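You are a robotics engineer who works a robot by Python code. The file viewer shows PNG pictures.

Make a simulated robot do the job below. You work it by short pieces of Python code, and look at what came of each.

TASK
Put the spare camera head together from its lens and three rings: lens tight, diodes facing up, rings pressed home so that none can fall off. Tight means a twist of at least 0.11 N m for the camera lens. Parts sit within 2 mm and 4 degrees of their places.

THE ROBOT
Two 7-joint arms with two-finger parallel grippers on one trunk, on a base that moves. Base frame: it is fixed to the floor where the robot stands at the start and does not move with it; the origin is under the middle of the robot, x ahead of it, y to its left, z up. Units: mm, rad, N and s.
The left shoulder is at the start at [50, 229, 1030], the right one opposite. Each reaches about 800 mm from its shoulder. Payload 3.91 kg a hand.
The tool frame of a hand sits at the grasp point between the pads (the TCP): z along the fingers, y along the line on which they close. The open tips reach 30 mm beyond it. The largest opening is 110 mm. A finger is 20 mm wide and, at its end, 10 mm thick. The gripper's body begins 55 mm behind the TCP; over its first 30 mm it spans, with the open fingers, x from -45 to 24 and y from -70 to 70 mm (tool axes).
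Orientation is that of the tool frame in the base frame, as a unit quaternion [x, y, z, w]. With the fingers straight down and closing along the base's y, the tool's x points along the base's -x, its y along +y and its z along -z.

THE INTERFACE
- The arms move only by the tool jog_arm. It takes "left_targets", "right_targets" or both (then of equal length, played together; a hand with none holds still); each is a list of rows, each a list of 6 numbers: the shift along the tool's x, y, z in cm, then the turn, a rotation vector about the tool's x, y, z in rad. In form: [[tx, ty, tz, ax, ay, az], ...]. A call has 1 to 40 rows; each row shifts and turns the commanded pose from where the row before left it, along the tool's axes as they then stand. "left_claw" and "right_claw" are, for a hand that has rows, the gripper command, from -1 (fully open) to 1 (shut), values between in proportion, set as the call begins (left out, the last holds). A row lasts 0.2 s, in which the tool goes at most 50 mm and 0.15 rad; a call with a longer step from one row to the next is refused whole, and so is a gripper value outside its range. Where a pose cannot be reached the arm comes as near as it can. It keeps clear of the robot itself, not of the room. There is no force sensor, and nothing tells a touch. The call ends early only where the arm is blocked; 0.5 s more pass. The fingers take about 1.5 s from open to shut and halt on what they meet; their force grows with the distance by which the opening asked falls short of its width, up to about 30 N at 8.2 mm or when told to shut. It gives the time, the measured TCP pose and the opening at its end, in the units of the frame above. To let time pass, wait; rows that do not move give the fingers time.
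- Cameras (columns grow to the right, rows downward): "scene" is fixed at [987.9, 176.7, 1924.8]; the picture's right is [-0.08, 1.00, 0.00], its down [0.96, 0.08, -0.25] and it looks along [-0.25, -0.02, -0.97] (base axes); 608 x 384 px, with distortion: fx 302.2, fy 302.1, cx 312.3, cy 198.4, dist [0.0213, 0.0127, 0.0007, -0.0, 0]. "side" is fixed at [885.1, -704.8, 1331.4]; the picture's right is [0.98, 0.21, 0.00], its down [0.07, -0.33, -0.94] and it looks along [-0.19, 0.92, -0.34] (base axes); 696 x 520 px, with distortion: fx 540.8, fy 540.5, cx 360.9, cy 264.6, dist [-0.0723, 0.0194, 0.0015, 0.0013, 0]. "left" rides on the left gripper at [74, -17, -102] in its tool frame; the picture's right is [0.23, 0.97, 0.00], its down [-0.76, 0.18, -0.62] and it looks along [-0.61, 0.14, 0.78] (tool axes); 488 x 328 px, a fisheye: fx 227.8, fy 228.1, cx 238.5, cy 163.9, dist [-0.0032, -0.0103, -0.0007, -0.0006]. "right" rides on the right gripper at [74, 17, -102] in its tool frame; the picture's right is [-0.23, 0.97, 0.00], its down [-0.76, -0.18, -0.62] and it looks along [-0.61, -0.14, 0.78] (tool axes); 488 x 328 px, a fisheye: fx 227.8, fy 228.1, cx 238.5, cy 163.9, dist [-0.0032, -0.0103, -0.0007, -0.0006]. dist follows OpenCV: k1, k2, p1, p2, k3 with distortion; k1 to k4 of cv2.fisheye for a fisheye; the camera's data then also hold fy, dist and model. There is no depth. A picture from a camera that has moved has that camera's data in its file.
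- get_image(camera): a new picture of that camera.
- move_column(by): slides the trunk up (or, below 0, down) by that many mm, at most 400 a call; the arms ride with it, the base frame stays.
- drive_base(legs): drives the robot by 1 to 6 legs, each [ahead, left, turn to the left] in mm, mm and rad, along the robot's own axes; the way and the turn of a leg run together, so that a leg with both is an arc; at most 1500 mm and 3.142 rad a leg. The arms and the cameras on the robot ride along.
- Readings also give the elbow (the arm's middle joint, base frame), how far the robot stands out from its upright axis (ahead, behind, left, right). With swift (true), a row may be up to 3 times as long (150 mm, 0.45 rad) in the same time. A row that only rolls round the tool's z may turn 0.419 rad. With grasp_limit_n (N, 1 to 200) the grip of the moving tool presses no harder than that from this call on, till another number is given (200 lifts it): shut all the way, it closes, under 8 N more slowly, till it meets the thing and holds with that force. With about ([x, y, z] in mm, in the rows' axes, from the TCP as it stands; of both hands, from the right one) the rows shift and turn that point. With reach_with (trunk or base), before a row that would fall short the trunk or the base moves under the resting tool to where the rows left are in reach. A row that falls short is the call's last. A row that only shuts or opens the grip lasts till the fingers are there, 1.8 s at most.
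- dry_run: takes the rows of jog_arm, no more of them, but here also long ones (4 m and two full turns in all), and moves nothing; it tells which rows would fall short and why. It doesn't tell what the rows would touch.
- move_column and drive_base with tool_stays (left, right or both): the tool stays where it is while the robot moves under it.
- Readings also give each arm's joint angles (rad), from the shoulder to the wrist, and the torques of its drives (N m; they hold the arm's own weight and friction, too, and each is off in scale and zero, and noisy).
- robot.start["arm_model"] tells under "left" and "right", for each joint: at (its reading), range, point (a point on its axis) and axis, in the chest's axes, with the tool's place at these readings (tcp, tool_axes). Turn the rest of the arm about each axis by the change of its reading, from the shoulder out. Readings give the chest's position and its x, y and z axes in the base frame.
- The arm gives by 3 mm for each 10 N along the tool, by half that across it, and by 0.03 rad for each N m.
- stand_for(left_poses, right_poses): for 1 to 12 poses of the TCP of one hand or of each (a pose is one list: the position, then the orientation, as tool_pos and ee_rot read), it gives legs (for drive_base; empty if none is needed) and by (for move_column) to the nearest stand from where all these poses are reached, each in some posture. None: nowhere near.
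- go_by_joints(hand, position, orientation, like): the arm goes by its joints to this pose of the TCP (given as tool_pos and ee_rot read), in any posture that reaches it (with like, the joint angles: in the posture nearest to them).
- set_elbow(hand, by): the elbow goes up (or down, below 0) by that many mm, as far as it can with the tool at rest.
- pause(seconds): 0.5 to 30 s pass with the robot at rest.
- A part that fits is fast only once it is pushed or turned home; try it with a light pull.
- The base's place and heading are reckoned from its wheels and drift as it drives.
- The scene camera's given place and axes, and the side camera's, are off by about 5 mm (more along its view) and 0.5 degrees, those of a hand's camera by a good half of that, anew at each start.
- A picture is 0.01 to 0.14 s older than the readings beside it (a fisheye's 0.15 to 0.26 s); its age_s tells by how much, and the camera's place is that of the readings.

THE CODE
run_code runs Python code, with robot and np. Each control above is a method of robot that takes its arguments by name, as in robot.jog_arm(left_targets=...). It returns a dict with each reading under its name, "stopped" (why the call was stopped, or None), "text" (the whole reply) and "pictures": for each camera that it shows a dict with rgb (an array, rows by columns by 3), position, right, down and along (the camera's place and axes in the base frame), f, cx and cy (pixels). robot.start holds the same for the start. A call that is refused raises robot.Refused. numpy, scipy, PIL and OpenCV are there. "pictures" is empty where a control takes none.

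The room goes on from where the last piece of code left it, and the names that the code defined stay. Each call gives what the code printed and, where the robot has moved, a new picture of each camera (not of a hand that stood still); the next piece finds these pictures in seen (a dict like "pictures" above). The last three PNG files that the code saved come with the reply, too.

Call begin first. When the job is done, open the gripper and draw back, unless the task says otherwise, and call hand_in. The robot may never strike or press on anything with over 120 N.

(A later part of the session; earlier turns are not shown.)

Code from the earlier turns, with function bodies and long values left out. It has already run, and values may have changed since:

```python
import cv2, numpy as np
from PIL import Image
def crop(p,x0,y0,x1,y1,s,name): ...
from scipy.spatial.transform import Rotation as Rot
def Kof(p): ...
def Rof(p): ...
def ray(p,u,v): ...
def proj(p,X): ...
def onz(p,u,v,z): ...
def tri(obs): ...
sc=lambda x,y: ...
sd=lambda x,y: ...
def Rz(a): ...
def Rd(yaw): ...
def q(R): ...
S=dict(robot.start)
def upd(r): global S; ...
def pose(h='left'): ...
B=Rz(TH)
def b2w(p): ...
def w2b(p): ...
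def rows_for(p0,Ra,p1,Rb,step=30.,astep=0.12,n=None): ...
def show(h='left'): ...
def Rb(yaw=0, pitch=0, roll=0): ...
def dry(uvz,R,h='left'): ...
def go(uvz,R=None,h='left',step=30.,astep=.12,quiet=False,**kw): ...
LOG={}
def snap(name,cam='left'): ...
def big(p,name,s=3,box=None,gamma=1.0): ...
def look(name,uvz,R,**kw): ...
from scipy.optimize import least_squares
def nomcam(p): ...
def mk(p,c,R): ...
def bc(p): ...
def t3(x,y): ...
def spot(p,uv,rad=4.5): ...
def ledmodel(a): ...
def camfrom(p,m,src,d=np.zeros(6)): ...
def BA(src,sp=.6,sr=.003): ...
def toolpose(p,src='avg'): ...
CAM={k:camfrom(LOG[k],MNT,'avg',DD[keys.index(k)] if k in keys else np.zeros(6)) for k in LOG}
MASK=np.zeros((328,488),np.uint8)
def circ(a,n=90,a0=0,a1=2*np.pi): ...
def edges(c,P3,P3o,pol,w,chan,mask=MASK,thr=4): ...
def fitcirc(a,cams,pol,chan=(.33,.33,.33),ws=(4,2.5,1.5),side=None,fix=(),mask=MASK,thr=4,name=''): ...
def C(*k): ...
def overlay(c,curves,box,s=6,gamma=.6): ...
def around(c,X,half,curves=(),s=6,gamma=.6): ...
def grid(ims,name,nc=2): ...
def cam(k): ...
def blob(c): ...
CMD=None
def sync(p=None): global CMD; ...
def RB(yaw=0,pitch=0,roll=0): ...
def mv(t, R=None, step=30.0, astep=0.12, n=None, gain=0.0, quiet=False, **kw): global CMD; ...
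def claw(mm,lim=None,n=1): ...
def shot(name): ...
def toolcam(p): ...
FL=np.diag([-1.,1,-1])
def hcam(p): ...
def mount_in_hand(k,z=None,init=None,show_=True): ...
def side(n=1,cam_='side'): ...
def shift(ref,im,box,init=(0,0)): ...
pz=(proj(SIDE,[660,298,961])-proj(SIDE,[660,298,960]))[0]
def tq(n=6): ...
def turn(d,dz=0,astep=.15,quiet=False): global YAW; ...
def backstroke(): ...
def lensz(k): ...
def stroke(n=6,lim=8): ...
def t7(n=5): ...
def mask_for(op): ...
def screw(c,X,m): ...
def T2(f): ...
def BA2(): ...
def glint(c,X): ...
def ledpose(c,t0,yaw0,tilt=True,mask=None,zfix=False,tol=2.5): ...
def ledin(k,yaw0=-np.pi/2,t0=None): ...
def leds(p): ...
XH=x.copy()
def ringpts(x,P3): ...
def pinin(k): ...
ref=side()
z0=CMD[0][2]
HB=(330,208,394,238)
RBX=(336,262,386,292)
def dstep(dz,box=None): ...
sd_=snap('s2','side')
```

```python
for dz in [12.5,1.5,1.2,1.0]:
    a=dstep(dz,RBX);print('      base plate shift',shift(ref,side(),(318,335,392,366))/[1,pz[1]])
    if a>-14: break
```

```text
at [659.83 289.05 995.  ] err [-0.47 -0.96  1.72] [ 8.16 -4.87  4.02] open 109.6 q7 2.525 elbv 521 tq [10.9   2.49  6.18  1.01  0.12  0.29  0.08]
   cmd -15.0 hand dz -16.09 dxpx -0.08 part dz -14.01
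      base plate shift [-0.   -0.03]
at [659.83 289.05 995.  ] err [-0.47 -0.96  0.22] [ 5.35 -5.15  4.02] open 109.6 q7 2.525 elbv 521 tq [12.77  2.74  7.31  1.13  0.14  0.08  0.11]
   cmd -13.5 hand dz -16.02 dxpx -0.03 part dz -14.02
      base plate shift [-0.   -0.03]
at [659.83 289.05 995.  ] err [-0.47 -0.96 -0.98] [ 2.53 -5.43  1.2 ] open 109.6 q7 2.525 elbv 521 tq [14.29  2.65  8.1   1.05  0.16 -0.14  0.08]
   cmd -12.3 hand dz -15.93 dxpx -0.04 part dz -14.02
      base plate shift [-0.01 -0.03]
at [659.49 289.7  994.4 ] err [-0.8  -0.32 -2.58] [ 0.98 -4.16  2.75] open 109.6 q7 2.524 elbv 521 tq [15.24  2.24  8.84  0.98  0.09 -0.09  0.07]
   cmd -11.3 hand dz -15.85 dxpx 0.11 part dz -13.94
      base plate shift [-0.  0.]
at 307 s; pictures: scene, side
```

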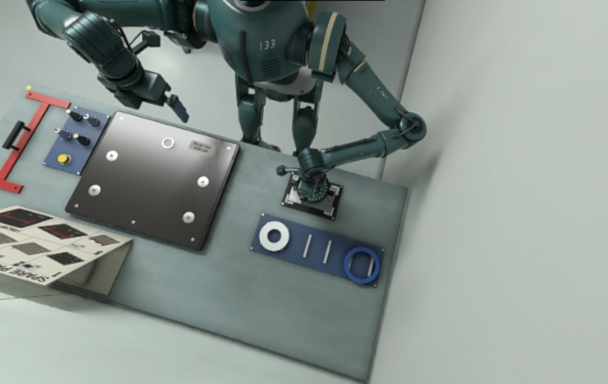

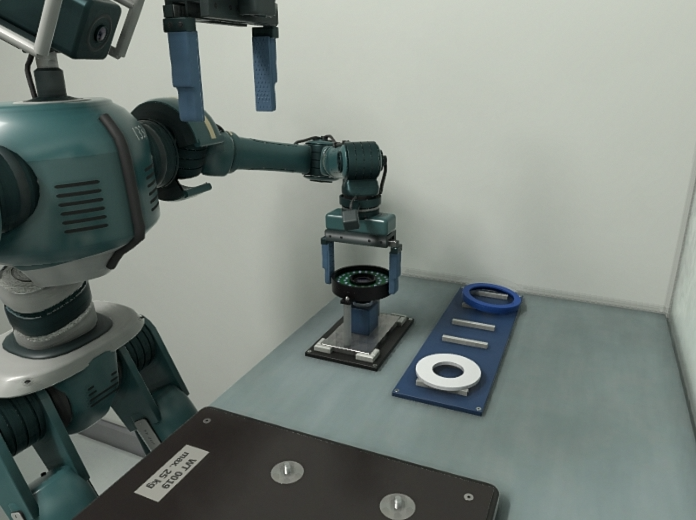

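```python
dstep(-3.3,RBX)
claw(110)
mv(CMD[0]+[0,-12,0],step=2);print(shift(ref,side(),(345,262,380,292),(0,7))/[1,pz[1]])
mv(CMD[0]+[0,-14,0],step=5)
mv(CMD[0]+[0,0,50],step=15,gain=.4)
c=shot('g14');xl=ledpose(c,[659.3,297.7,974.5],0,mask=MASK)
mv([700,298,1045],RB(0),gain=.4);c=shot('g15');xl=ledpose(c,[659.3,297.7,974.5],0,mask=MASK)
mv([770,298,990+45],RB(np.pi/2),gain=.4)
mv([790,290,965],RB(np.pi/2),gain=.4);c=shot('g16');big(LOG['g16'],'a.png',gamma=.7);big(LOG['g15'],'b.png',gamma=.7)
```

```text
at [659.49 289.7  994.3 ] err [-0.8  -0.32  0.62] [-0.56 -2.89  2.75] open 109.6 q7 2.522 elbv 521 tq [12.17  2.59  7.08  0.81 -0.38  0.41  0.11]
   cmd -14.6 hand dz -15.70 dxpx 0.36 part dz -13.91
opening 110.1
at [660.37 278.34 993.  ] err [ 0.07  0.33 -0.68] [-0.28 -5.71  2.75] open 110.1 q7 2.559 elbv 512 tq [12.34  1.61  5.93  0.78 -0.03  0.06  0.1 ]
[  0.11 -14.02]
at [657.95 264.59 993.4 ] err [-2.35  0.58 -0.28] [-0.28 -5.71  1.2 ] open 110.1 q7 2.601 elbv 507 tq [12.23  1.59  5.82  1.35 -0.06  0.06  0.15]
at [ 660.11  265.03 1044.5 ] err [-0.19  1.01  0.82] [-0.28 -5.71  2.75] open 110.1 q7 2.623 elbv 507 tq [12.14  0.61  5.79  0.22 -0.08  0.13  0.07]
led pose [659.62 297.5  973.78] tilt,yaw mrad [-0.32 -2.13  0.67] n 38 rms 0.08
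at [ 699.93  297.59 1044.6 ] err [-0.07 -0.41 -0.4 ] [-2.39  3.78 -2.32] open 110.1 q7 0.867 elbv 506 tq [12.55  1.02  6.42  0.94  0.02  0.09  0.09]
led pose [659.91 298.09 973.72] tilt,yaw mrad [-1.17 -1.58  1.34] n 40 rms 0.1
at [ 769.04  297.92 1034.  ] err [-0.96 -0.08 -1.  ] [ 3.1  -2.53 -2.57] open 110.1 q7 2.281 elbv 474 tq [14.86  1.21  6.55  1.38 -0.09  0.21  0.14]
STOPPED: stopped in row 3 (left hand): the arm was blocked; the commanded pose is now the measured one
t: 320.7
left_tool_pos: [831.7, 131.7, 1002.4]
left_ee_rot: [-0.628, 0.777, 0.039, -0.023]
left_opening: 110.1
left_joint angles: [1.311, 0.724, -1.166, 1.435, 1.384, -1.848, 2.201]
left_joint torques: [16.46, 0.68, 6.57, 1.18, 0.03, -0.04, 0.1]
left_elbow: [633.4, 331.4, 1136.4]
right_tool_pos: [652.5, -201.1, 1313.1]
right_ee_rot: [0.093, 0.996, 0.0, -0.001]
right_opening: 109.8
right_joint angles: [2.208, 0.421, -1.447, 1.414, -1.007, 2.005, -1.981]
right_joint torques: [12.06, -0.53, 5.48, -2.88, 0.19, 0.06, -0.08]
right_elbow: [483.6, -413.4, 1367.0]
left joints allow a turn about the tool's z of: [5.236, -0.873]
trunk travel left (down, up): [-415.0, 88.0]
robot x, y, heading: [271.4, -32.3, -0.184]
stands out: [595.0, 295.0, 492.0, 403.0]
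chest position: [272.9, -29.1, 1192.2]
chest axes: [[0.9829, -0.1842, -0.0007], [0.1842, 0.9829, 0.0001], [0.0007, -0.0003, 1.0]]
stopped in row 3 (left hand): the arm was blocked; the commanded pose is now the measured one
at 321 s; pictures: scene, left, side, a.png, b.png
```

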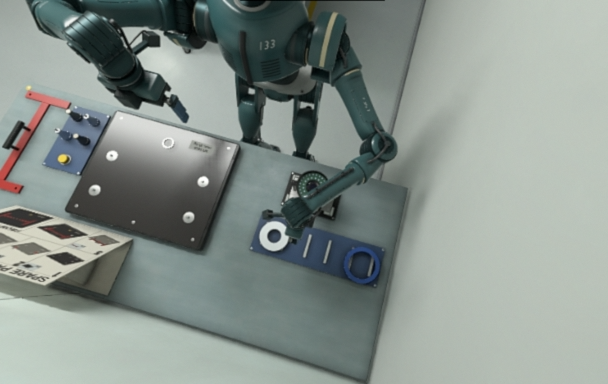

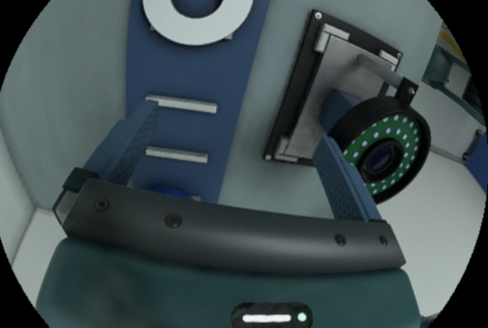

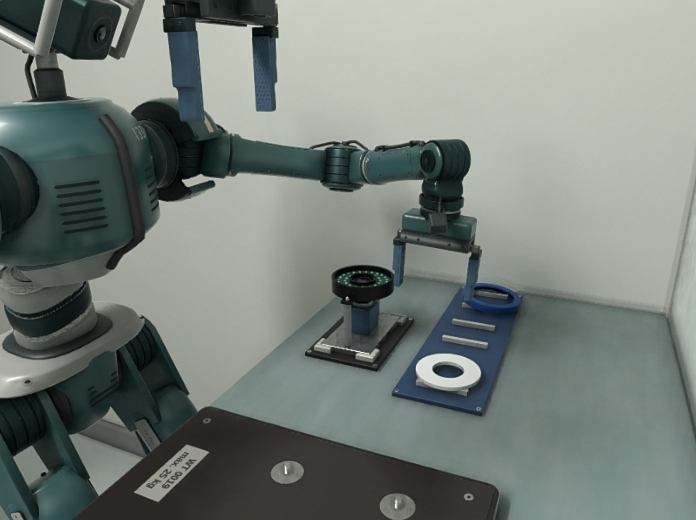

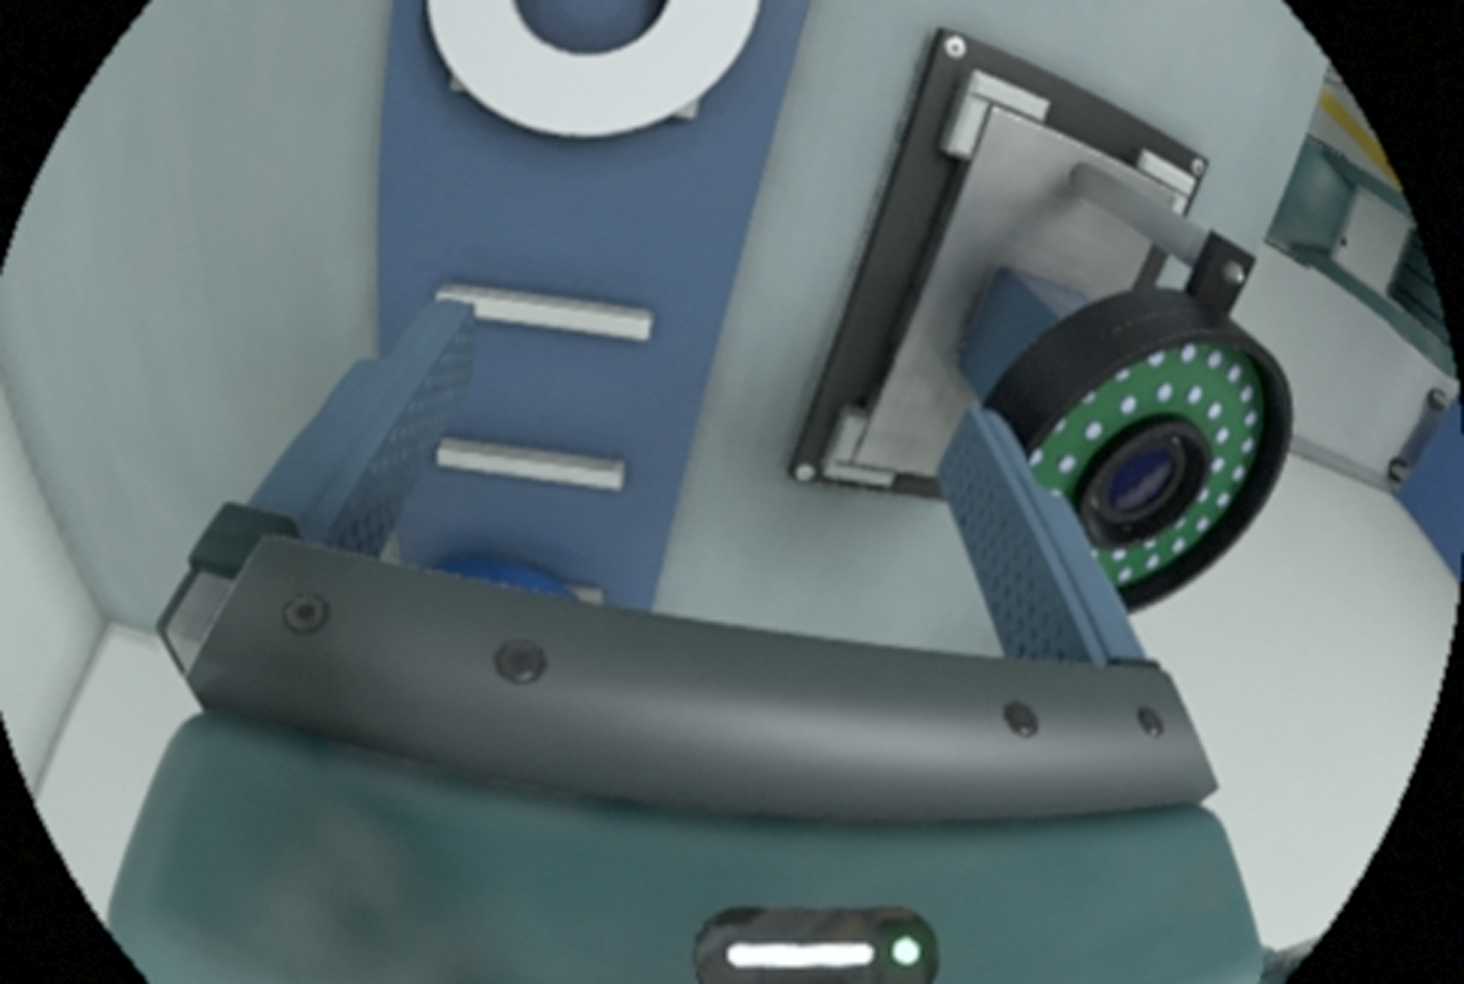

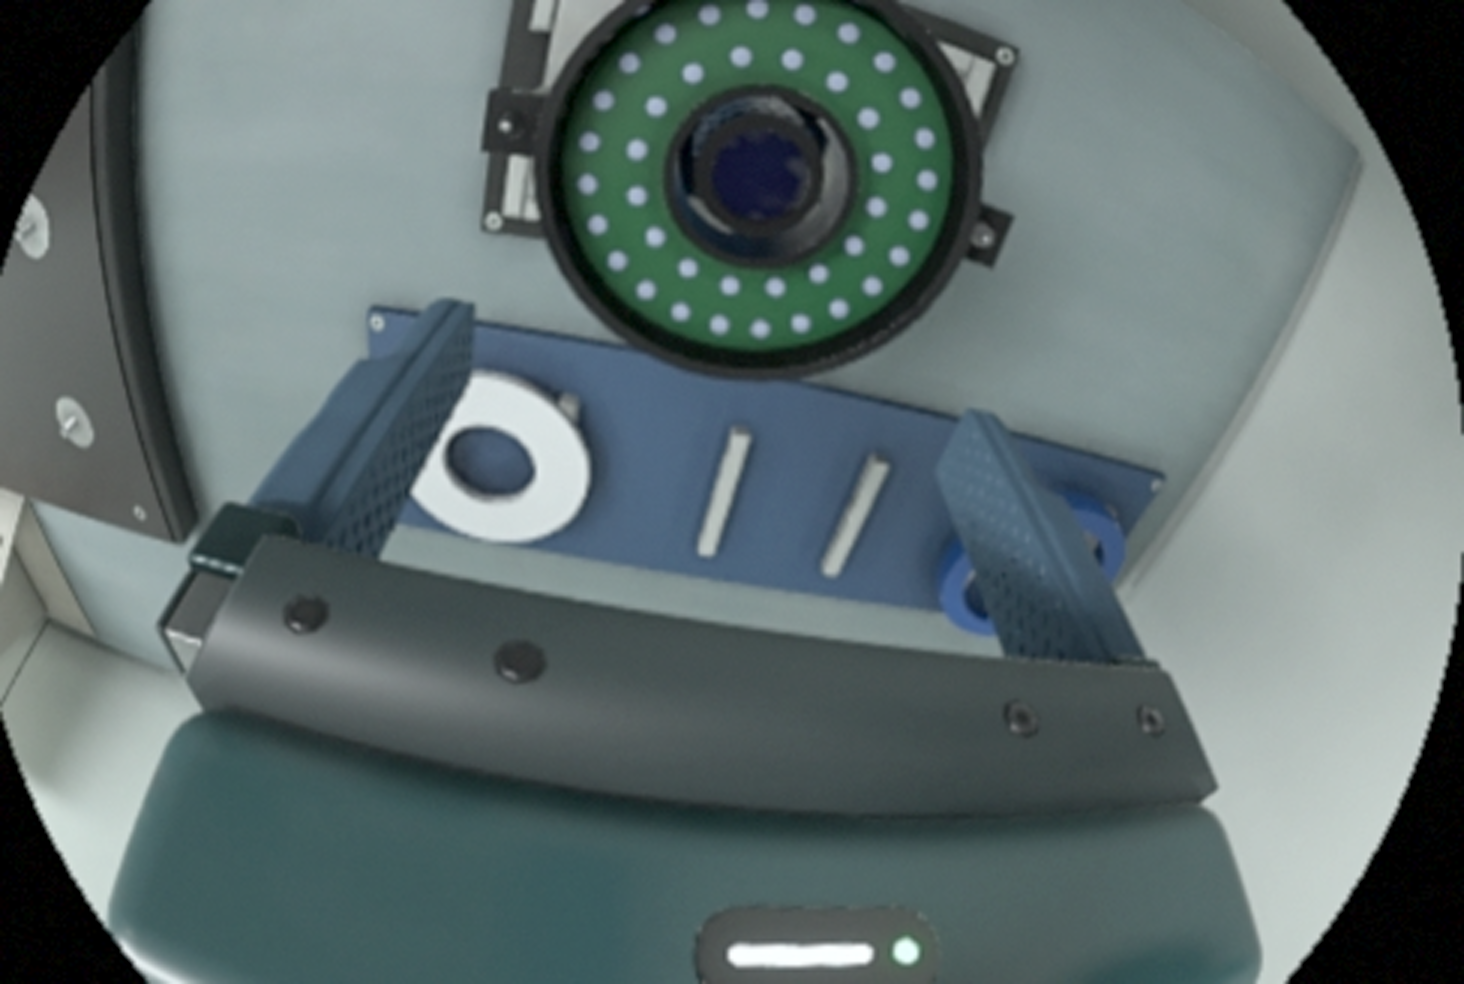

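```python
show();sync();print(CMD[0])
mv(CMD[0]+[8,0,35],step=10)
mv([800,295,1045],RB(np.pi/2),gain=.6)
im=side();print('ring',shift(ref,im,(345,262,380,292),(0,7))/[1,pz[1]],'plate',shift(ref,im,(318,335,392,366))/[1,pz[1]])
mv([700,298,1050],RB(0),gain=.5);c=shot('g17');xl=ledpose(c,[659.3,297.7,974.5],0,mask=MASK)
mv([660,275,1050],RB(np.pi/2),gain=.5);c=shot('g18');xl=ledpose(c,[659.3,297.7,974.5],0,mask=MASK)
mv([660,320,1050],RB(-np.pi/2),gain=.5);c=shot('g19');xl=ledpose(c,[659.3,297.7,974.5],0,mask=MASK)
grid([around(CAM[k],[660,298,970],100,[],4,.6) for k in ['g15','g17','g18','g19']],'a.png')
```

```text
left uvz [ 788.72  295.99 1004.6 ] rot [0.048, 0.034, 1.563] open 110.1 q [ 1.3   0.74 -1.16  1.47  1.37 -1.82  2.21] elb [ 551.55  454.74 1137.9 ] tq [15.58  1.43  6.49  1.72 -0.05  0.17  0.14]
[ 788.72  295.99 1004.6 ]
at [ 796.01  295.23 1038.6 ] err [-0.7  -0.77 -1.  ] [0. 0. 0.] open 110.1 q7 2.203 elbv 450 tq [16.64  0.06  6.39  1.15 -0.01  0.05  0.1 ]
at [ 797.84  295.29 1044.5 ] err [-2.16  0.29 -0.5 ] [-3.1   2.53  1.79] open 110.1 q7 2.218 elbv 458 tq [17.   -0.05  6.47  0.97  0.03  0.03  0.14]
ring [  0.23 -13.73] plate [ 0.01 -0.01]
at [ 699.34  299.51 1049.4 ] err [-0.66  1.51 -0.6 ] [-3.58 -4.38  1.66] open 110.1 q7 0.871 elbv 510 tq [13.16  0.42  6.25  0.25  0.05  0.02  0.15]
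led pose [659.11 298.99 974.13] tilt,yaw mrad [-2.09 -1.54  3.77] n 40 rms 0.12
at [ 659.9   275.09 1050.4 ] err [-0.1   0.09  0.4 ] [ 3.1  -2.53  3.06] open 110.1 q7 2.594 elbv 512 tq [11.65  0.75  6.15  0.63  0.01  0.09  0.12]
led pose [659.33 298.08 973.63] tilt,yaw mrad [-3.07  0.13  2.84] n 40 rms 0.1
at [ 662.98  285.1  1049.6 ] err [  2.98 -34.9   -0.4 ] [   -2.06     1.68 -2532.93] open 110.1 q7 3.014 elbv 478 tq [11.03 -4.03  5.48 -1.95 -0.1   0.03  0.06]
led pose [660.48 298.62 973.6 ] tilt,yaw mrad [ 3.24 -3.7   3.13] n 40 rms 0.07
at 335 s; pictures: scene, left, side, a.png
```

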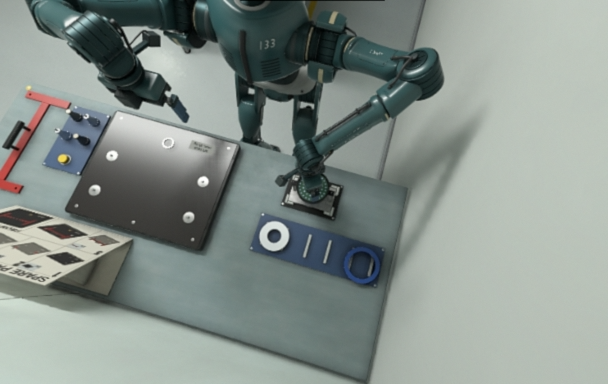

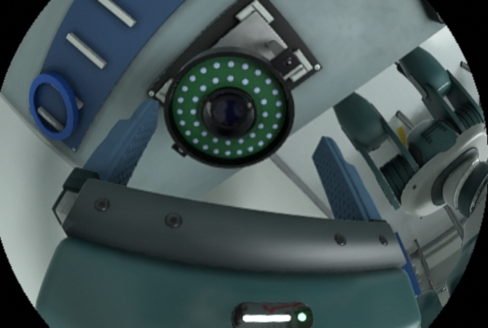

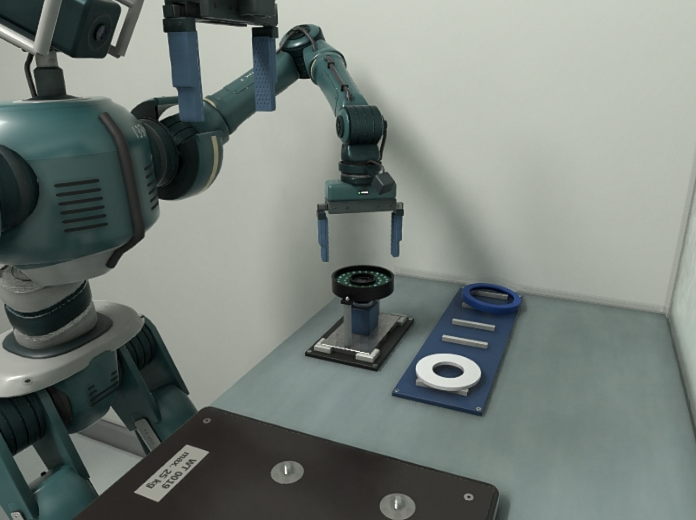

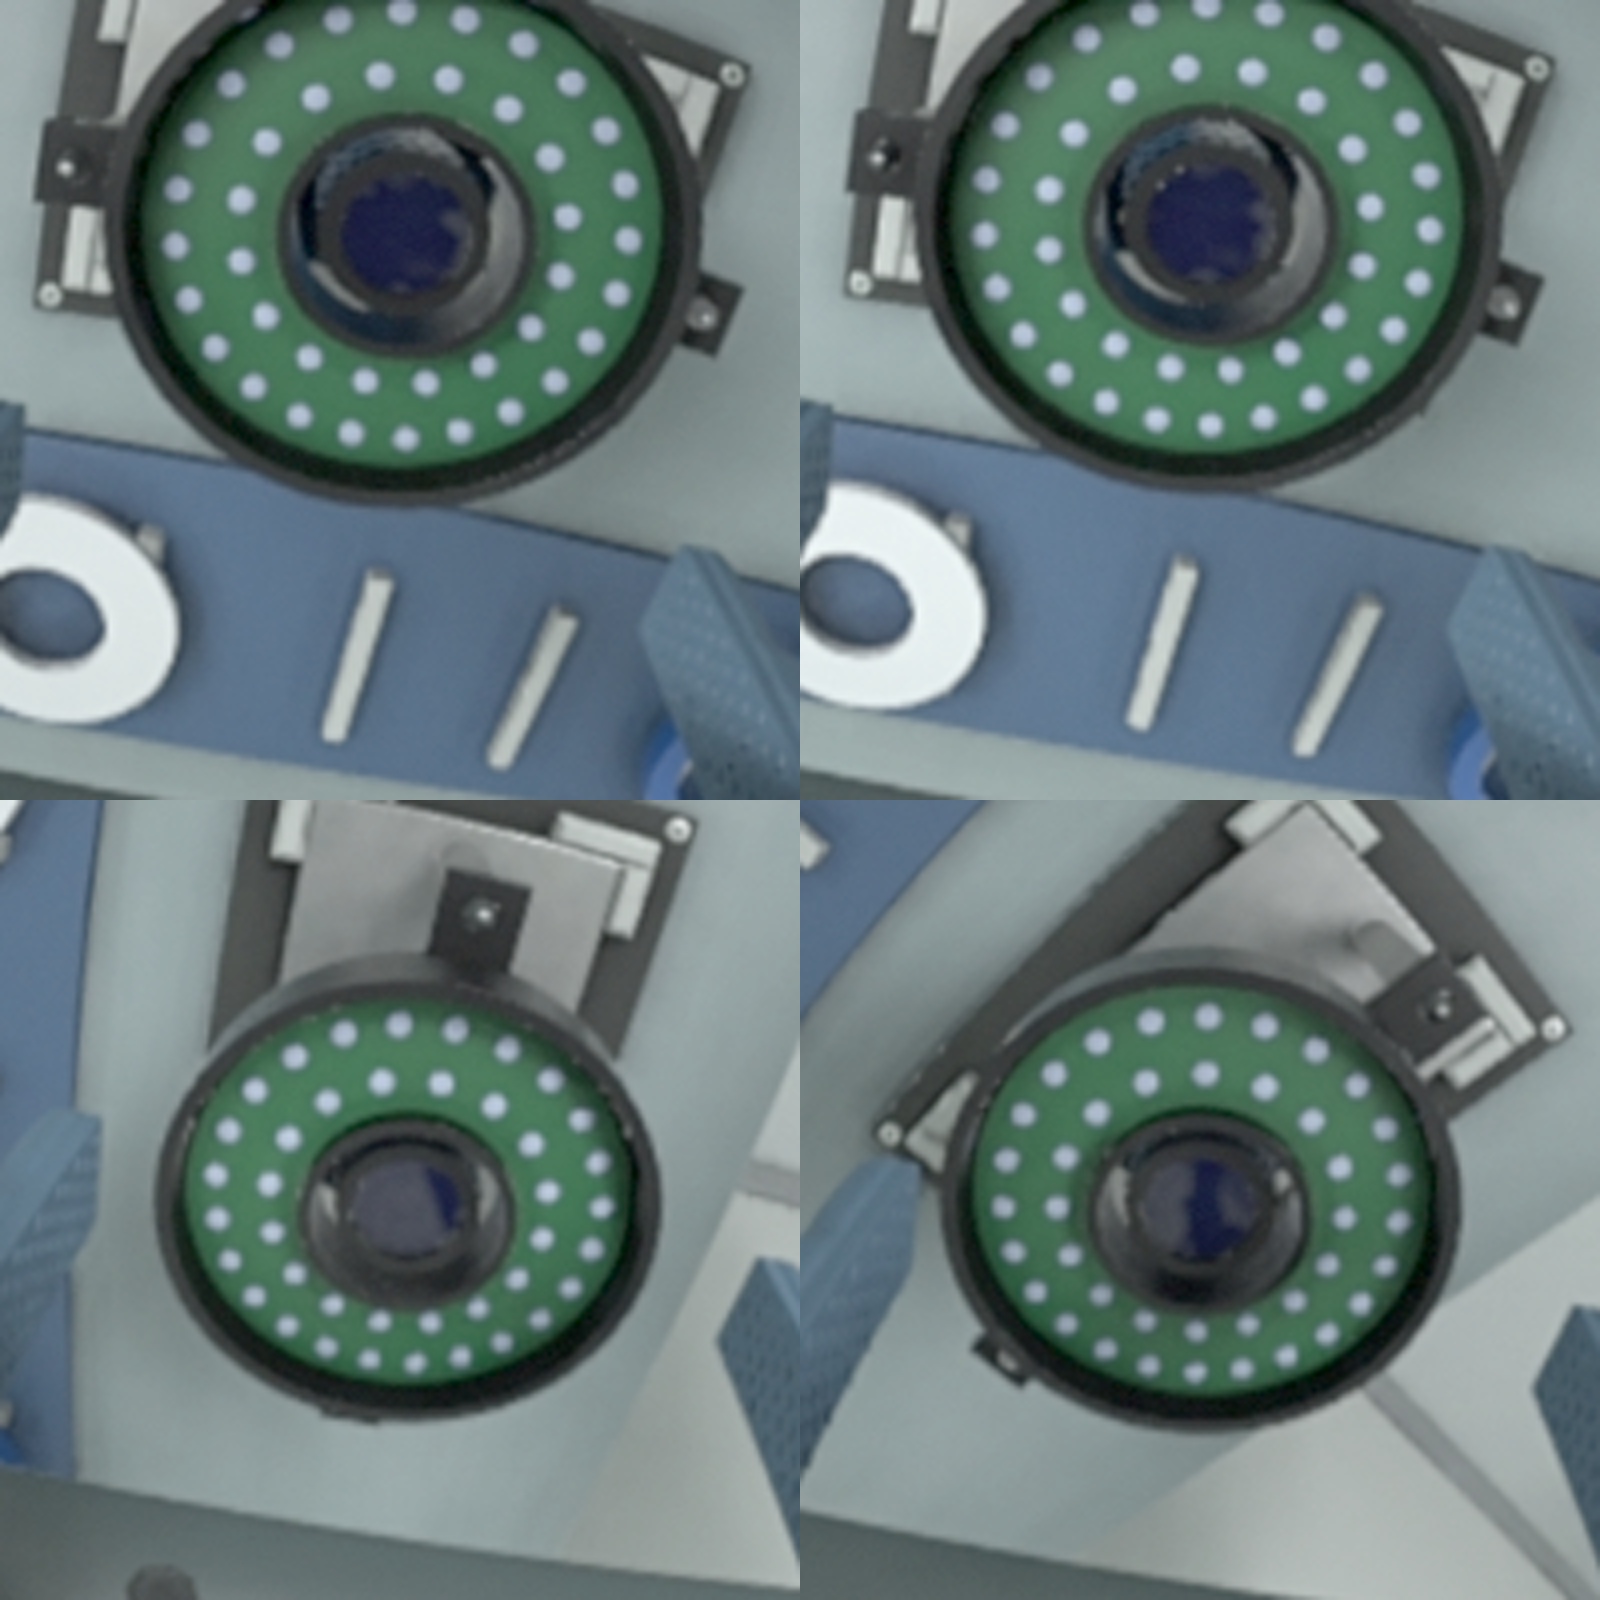

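```python
sync();show()
TOPZ=983.
def fingerpts(op):
    return np.array([[x,s*(op/2+y),z] for s in(-1,1) for x in(-10,0,10) for y,z in((0,30),(10,30),(17,5))]+[[x,y,-55] for x in(-45,24) for y in(-70,0,70)])
def clear(t0,Ra,t1,Rb_,extra=None):
    rv=Rot.from_matrix(Ra.T@Rb_).as_rotvec();F=fingerpts(S['left_opening'])
    if extra is not None: F=np.vstack([F,extra])
    for s in np.linspace(0,1,40):
        W=F@(Ra@Rot.from_rotvec(rv*s).as_matrix()).T+t0+(t1-t0)*s
        r=np.hypot(W[:,0]-659.5,W[:,1]-298)
        if ((r<85)&(W[:,2]<TOPZ+10)).any() or (W[:,2]<905).any(): return False
    return True
def free(t,R=None,extra=None,**kw):
    R=CMD[1] if R is None else R;t=np.array(t,float)
    assert np.linalg.norm(Rot.from_matrix(CMD[1].T@R).as_rotvec())<2.9,'turn too large'
    assert clear(CMD[0],CMD[1],t,R,extra),'path not clear'
    kw.setdefault('gain',.4);r=mv(t,R,**kw);p,Rm=pose()
    if r.get('stopped') or np.linalg.norm(B.T@p-t)>6 or np.linalg.norm(Rot.from_matrix(B.T@Rm@R.T).as_rotvec())>.03:
        sync();raise RuntimeError('off target')
mv(CMD[0]+[0,0,10],Rz(-.4)@CMD[1],gain=.8)
free([700,290,1060],RB(0.8))
free([830,215,1060],RB(0))
free([825,215,965],RB(0));shot('w1')
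free([840,200,945],RB(np.pi/2));shot('w2')
free([840,100,960],RB(np.pi/2,0.55));shot('w3')
big(LOG['w3'],'a.png')
```

```text
left uvz [ 662.76  284.64 1049.7 ] rot [0.003, -0.002, 2.179] open 110.1 q [ 2.48  0.82 -2.55  2.07  2.01 -1.14  3.01] elb [ 465.    478.01 1359.3 ] tq [11.   -3.95  5.24 -1.89 -0.02  0.1   0.09]
at [ 660.41  283.15 1061.6 ] err [-2.35 -1.5   1.9 ] [-2.83 -0.   -5.83] open 110.1 q7 2.681 elbv 502 tq [11.19 -3.91  5.76 -1.67 -0.05  0.11  0.06]
at [ 701.64  290.69 1059.4 ] err [ 1.64  0.69 -0.6 ] [ 2.55  3.67 -0.8 ] open 110.1 q7 1.635 elbv 498 tq [12.64 -3.79  6.29 -1.31  0.04  0.08  0.15]
at [ 828.36  216.18 1059.8 ] err [-1.64  1.18 -0.2 ] [-3.78 -2.39  1.66] open 110.1 q7 0.688 elbv 390 tq [17.52 -1.36  5.88 -1.26  0.05  0.13  0.08]
at [825.56 215.41 964.9 ] err [ 0.56  0.41 -0.1 ] [-3.78 -2.39  1.66] open 110.1 q7 0.717 elbv 391 tq [17.78 -0.33  5.88 -0.93 -0.05  0.17  0.14]
at [839.12 199.38 945.8 ] err [-0.88 -0.62  0.8 ] [ 3.1  -2.53  3.06] open 110.1 q7 2.248 elbv 361 tq [17.81 -0.51  5.53 -1.98  0.05  0.02  0.06]
at [841.41 101.49 960.3 ] err [1.41 1.49 0.3 ] [-3.53  3.7   8.29] open 110.1 q7 2.389 elbv 189 tq [19.01 -0.46  2.89 -2.05 -0.35 -0.31  0.15]
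at 347 s; pictures: scene, left, side, a.png
```

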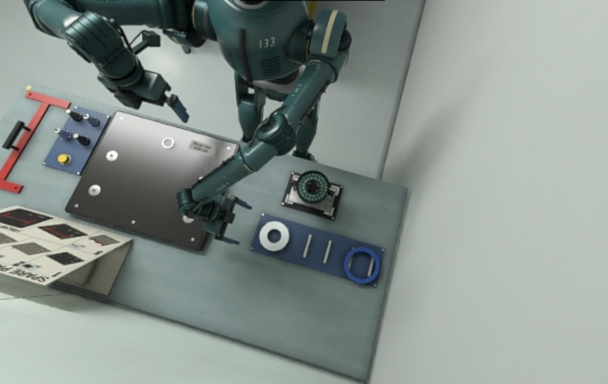

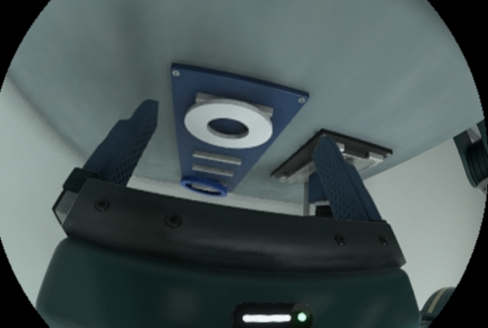

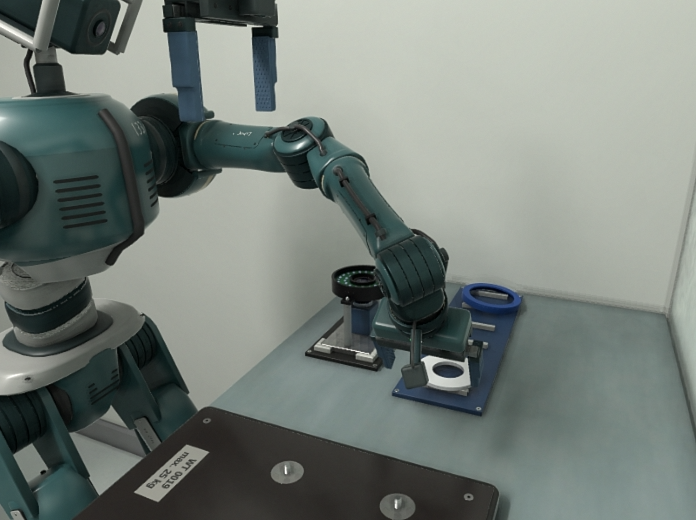

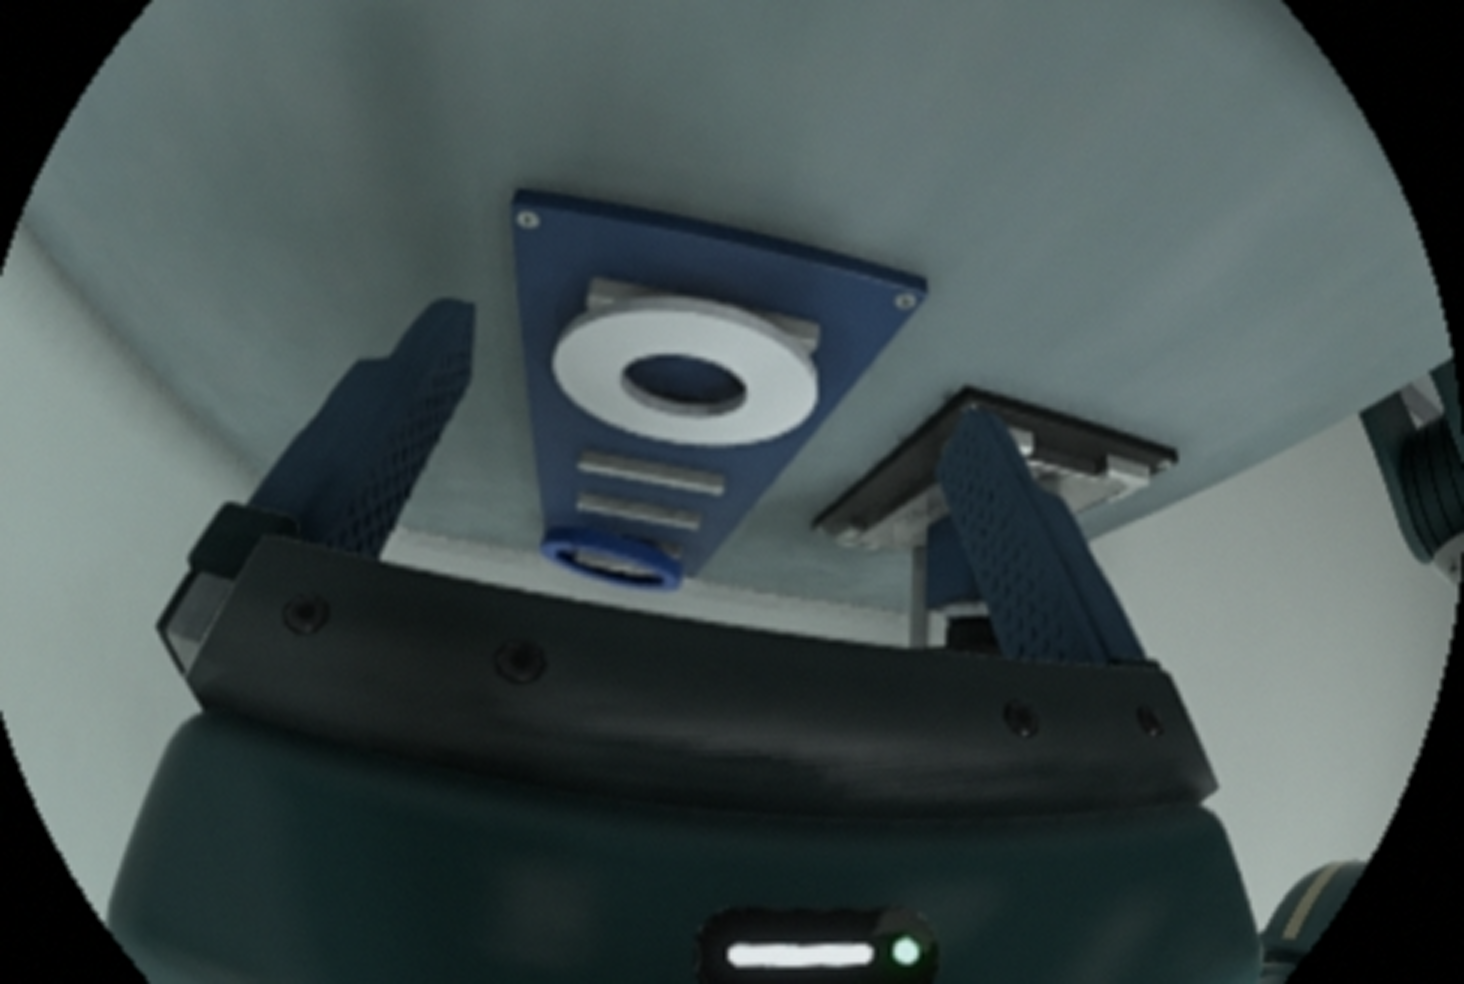

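```python
W=C('w1','w2','w3','r1','r2','r3','h1','r8')
wo=fitcirc([840.3,214,882.3,50.5],W,-1,name='white out',side='far',ws=(2.5,1.5))
wi=fitcirc([840.3,214,882.3,24.4],W,1,name='white in',side='near',ws=(2.5,1.5))
c=CAM['w3']
w3o=fitcirc(wo,[c],-1,name='w3 top',side='far',fix=(2,3),ws=(2.5,1.5));dw=w3o-wo
cur=[circ([w3o[0],w3o[1],z,r],60) for z,r in((882.3,50.5),(876.8,50.5),(882.3,24.4),(876.8,24.4))]
Image.fromarray(np.vstack([overlay(c,cur,(175,85,285,155),11,.9),overlay(c,[],(175,85,285,155),11,.9)])).save('a.png')
# recess profile of the light ring from a close, slanted view
h=hcam(LOG['g9']);X0=XH
cur=[ringpts(X0,circ([0,0,z,r],50)) for z,r in((8.9,55),(8.9,51),(4.6,51),(-1.3,49.4),(4.6,24))]
Image.fromarray(np.vstack([overlay(h,cur,(145,130,335,215),7,.35),overlay(h,[],(145,130,335,215),7,.35)])).save('b.png')
big(LOG['g15'],'c.png',7,(170,0,345,135),.35)
```

```text
white out [840.15 214.12 883.53  50.3 ] n 426 med 0.18
white in [840.1  214.39 883.24  24.15] n 249 med 0.14
w3 top [840.35 214.36 883.53  50.3 ] n 51 med 0.06
at 347 s; pictures: a.png, b.png, c.png
```

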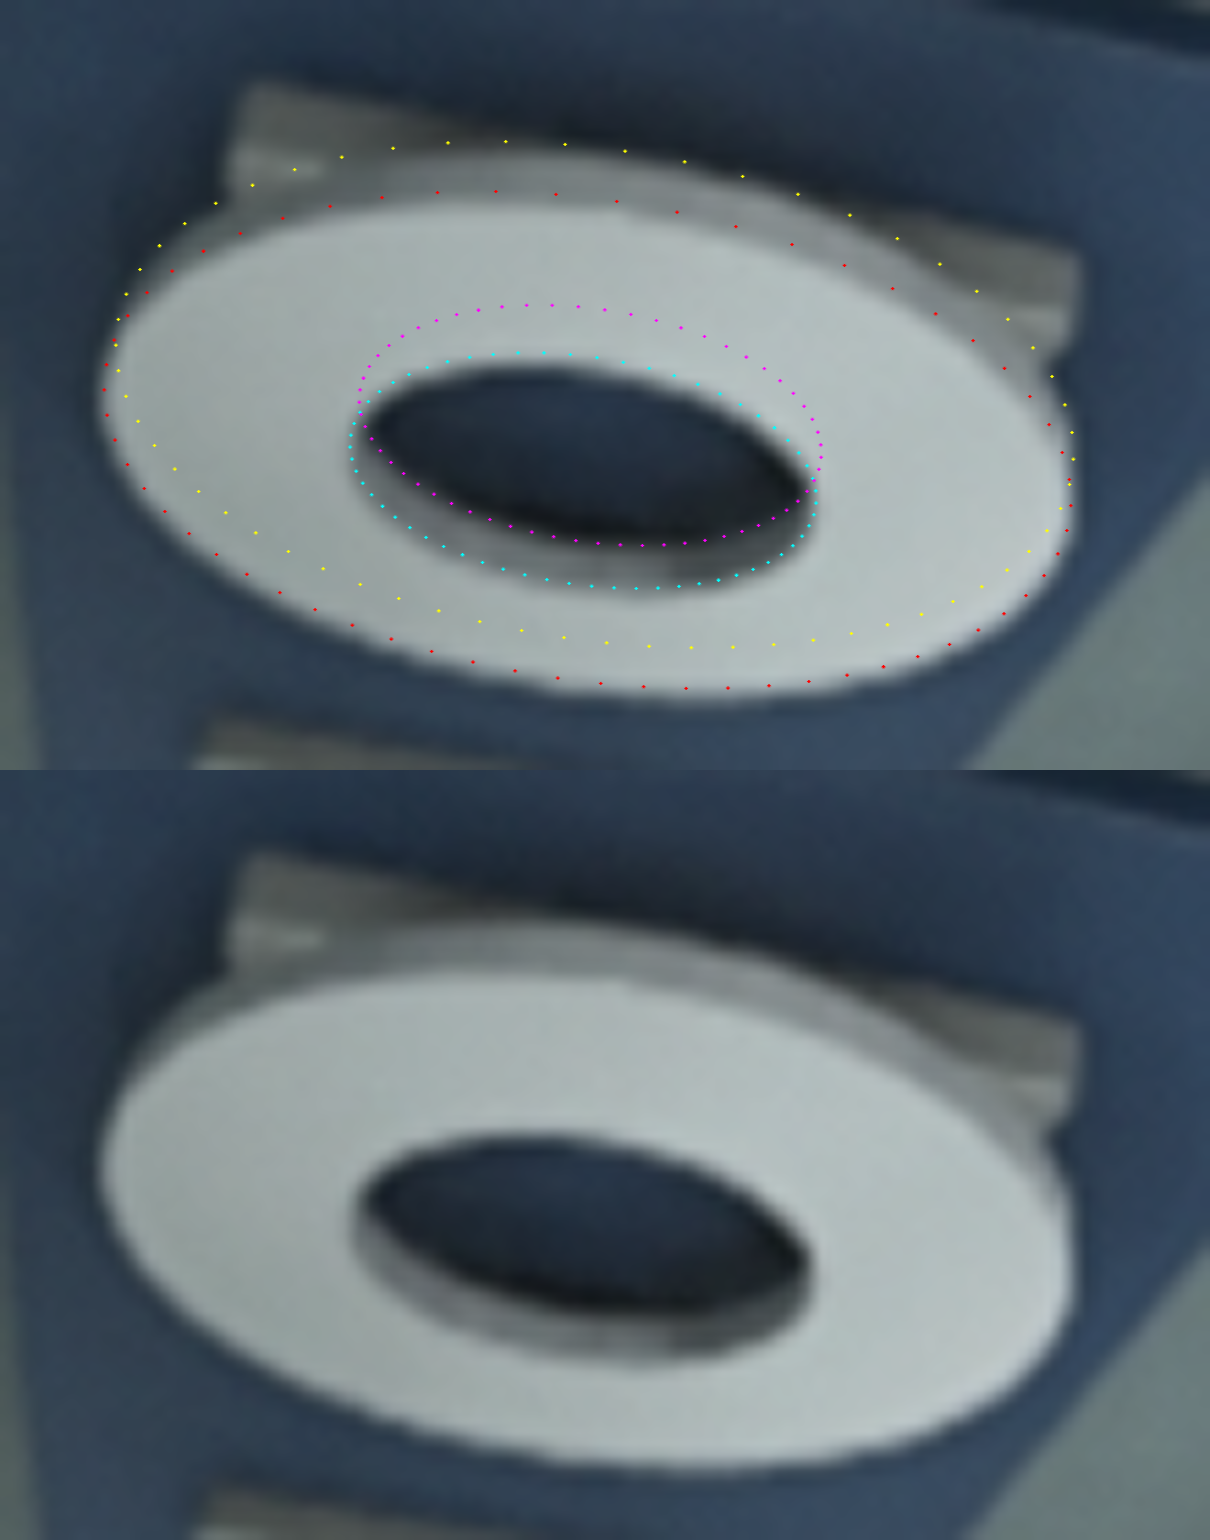

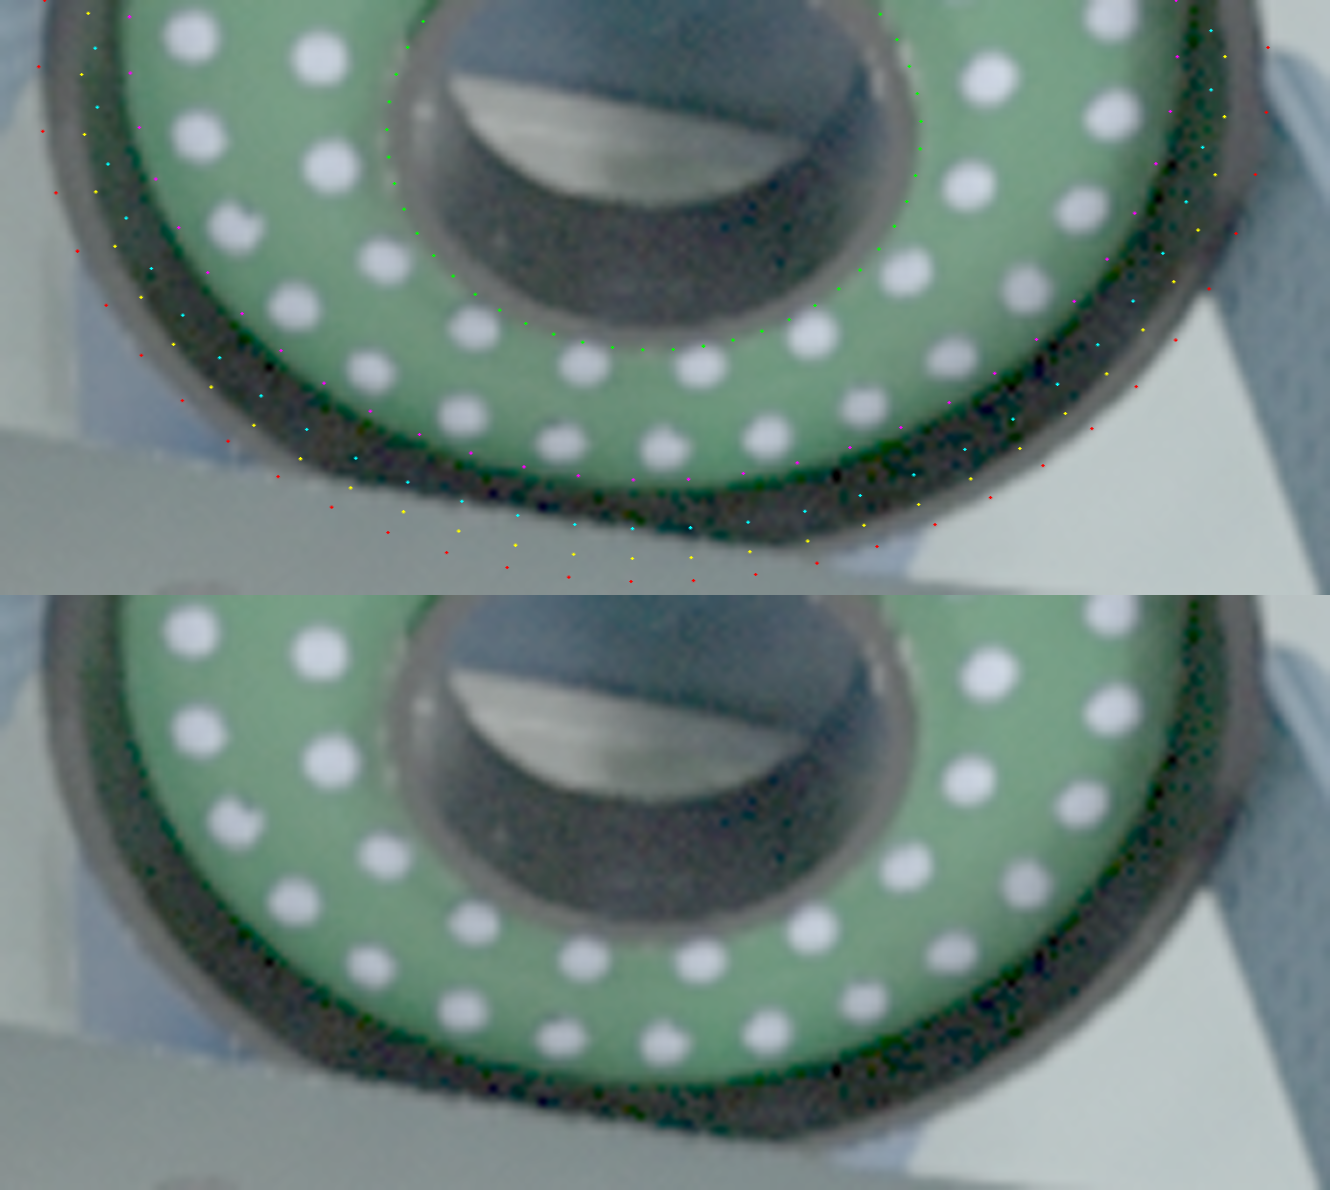

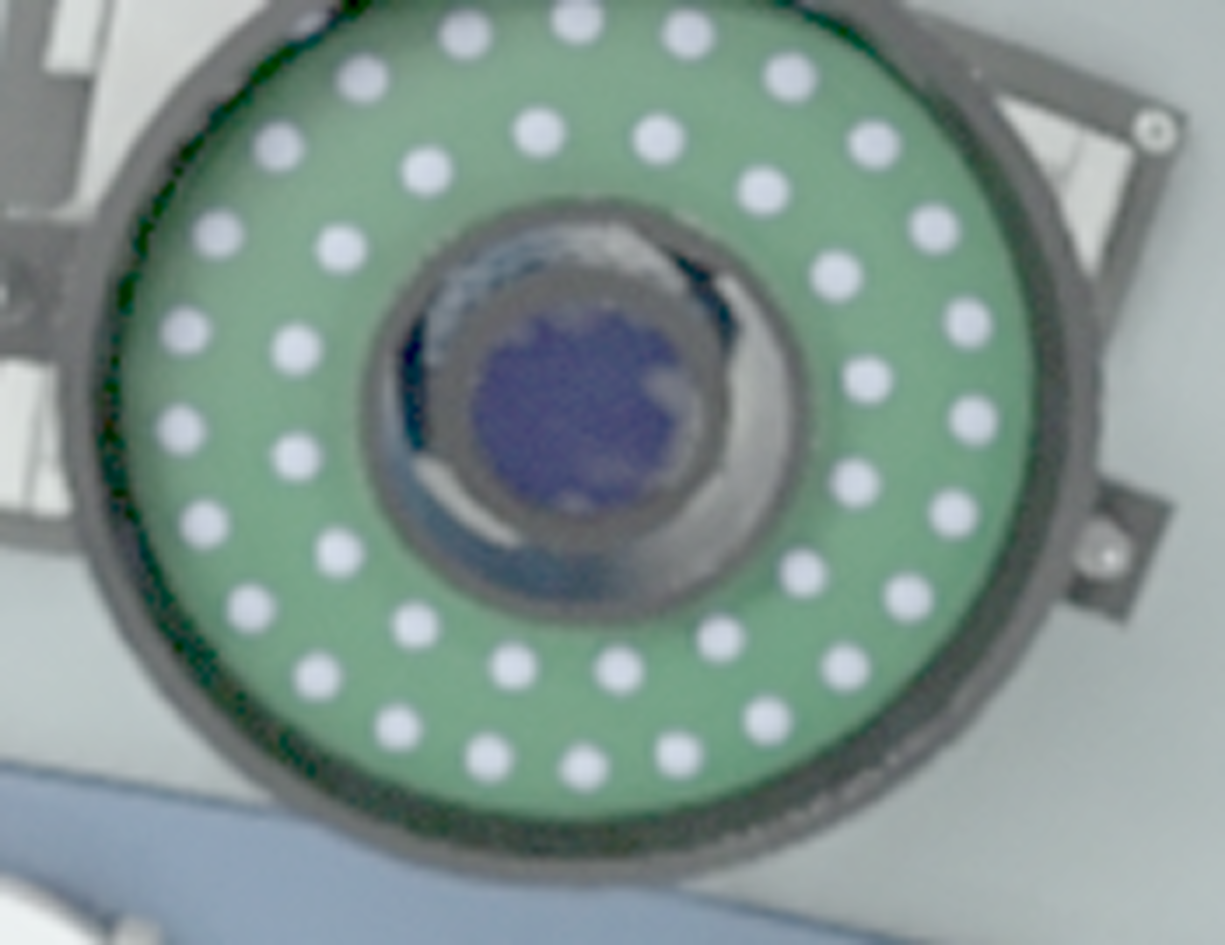

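```python
free([840,190,960],RB(np.pi/2))
free([840.2,214.3,935],RB(np.pi/2),step=12)
claw(76)
def whitein(k,init=None,ro=50.4,ri=24.3,pr=True):
    c=shot(k);p=LOG[k];h=hcam(p);t,R=toolpose(p);Rh=R@FL;m=mask_for(S['left_opening']+.01 if S['left_opening']>50 else 51)
    x=np.array([*(Rh.T@(np.array([840.2,214.3,883.3])-t) if init is None else init[:3]),0,0.])
    def cc(x,r): return circ([0,0,0,r],120)@Rot.from_rotvec([x[3],x[4],0]).as_matrix().T+x[:3]
    for w in (4,2,1.5):
        E=[]
        for r,pol in ((ro,-1),(ri,1)):
            P3=cc(x,r);e,n,ok=edges(h,P3,cc(x,r+1),-1 if r==ro else 1,w,(.33,.33,.33),m,6);E.append((r,e,n,ok))
        def f(y): return np.concatenate([((proj(h,cc(y,r))-e)*n).sum(1)[ok] for r,e,n,ok in E]+[y[3:]/.02])
        s=least_squares(f,x,loss='cauchy',f_scale=.25);x=s.x
    if pr: print('white in hand',x[:3],x[3:]*1000,'n',len(s.fun),'med',np.median(abs(s.fun)).round(2),'bench',t+Rh@x[:3])
    return x,overlay(h,[cc(x,ro)[::3],cc(x,ri)[::3]],(130,30,350,200),4,.9)
x,im=whitein('w4')
mv(CMD[0]+[-(x[1]-.5),x[0],x[2]+34],step=6)
x,im=whitein('w5',[0,.5,-34]);print(tq(2))
for i in range(5):
    mv(CMD[0]+[0,0,-1.2]);x,im=whitein('w5',x+[0,0,.6,0,0])
Image.fromarray(im).save('a.png')
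```

```text
at [841.52 189.05 962.2 ] err [ 1.52 -0.95  2.2 ] [-1.55  1.27 -5.39] open 110.1 q7 2.281 elbv 365 tq [17.98 -0.84  5.66 -1.29  0.02  0.02  0.11]
at [841.49 213.33 934.9 ] err [ 1.29 -0.97 -0.1 ] [ 2.81  0.28 -2.57] open 110.1 q7 2.239 elbv 376 tq [18.71 -0.98  5.83 -1.17  0.06  0.06  0.06]
opening 76.2
white in hand [ -0.79   1.   -52.54] [-2.97 -2.74] n 216 med 0.15 bench [839.94 213.03 883.21]
at [839.94 214.44 915.9 ] err [-0.27  1.32 -0.52] [ 1.69  0.17 -4.36] open 76.2 q7 2.243 elbv 377 tq [18.6   0.07  5.46 -0.62 -0.08  0.2   0.14]
white in hand [  0.57  -0.54 -33.72] [-4.3  -1.63] n 206 med 0.19 bench [840.76 215.13 883.53]
[18.33 -0.44  5.6  -0.86  0.    0.13  0.1 ]
at [839.74 214.41 914.7 ] err [-0.47  1.28 -0.52] [ 0.14  1.44 -1.54] open 76.2 q7 2.243 elbv 374 tq [18.15 -0.88  5.65 -0.99 -0.05  0.18  0.09]
white in hand [  0.48  -0.4  -31.9 ] [-2.35 -2.31] n 204 med 0.2 bench [839.98 213.89 883.69]
at [839.39 213.11 914.1 ] err [-0.82 -0.02  0.08] [ 0.14  1.44 -1.54] open 76.2 q7 2.243 elbv 376 tq [18.06 -0.92  5.59 -1.06 -0.06  0.19  0.09]
white in hand [  0.54  -0.42 -31.01] [-2.81 -3.05] n 205 med 0.18 bench [839.87 213.65 883.16]
at [840.06 214.88 913.1 ] err [-0.16  1.75  0.28] [ 0.14  1.44 -1.54] open 76.2 q7 2.243 elbv 376 tq [18.11 -0.82  5.54 -1.06 -0.06  0.19  0.09]
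white in hand [  0.55  -0.46 -29.99] [-2.73 -1.54] n 204 med 0.19 bench [840.34 214.61 883.41]
at [840.17 214.8  913.  ] err [-0.04  1.67  1.38] [ 0.42 -1.38 -1.55] open 76.1 q7 2.243 elbv 376 tq [16.76 -0.56  5.32 -0.92 -0.09  0.28  0.13]
white in hand [  0.54  -0.4  -29.84] [-3.37 -0.35] n 206 med 0.19 bench [840.42 214.59 883.48]
at [840.17 214.8  913.  ] err [-0.04  1.67  2.58] [ 0.42 -1.38 -1.55] open 76.2 q7 2.243 elbv 377 tq [15.42 -0.97  4.69 -0.88 -0.01  0.2   0.08]
white in hand [  0.55  -0.38 -29.86] [-2.83 -1.63] n 203 med 0.18 bench [840.41 214.58 883.44]
at 359 s; pictures: scene, left, side, a.png
```

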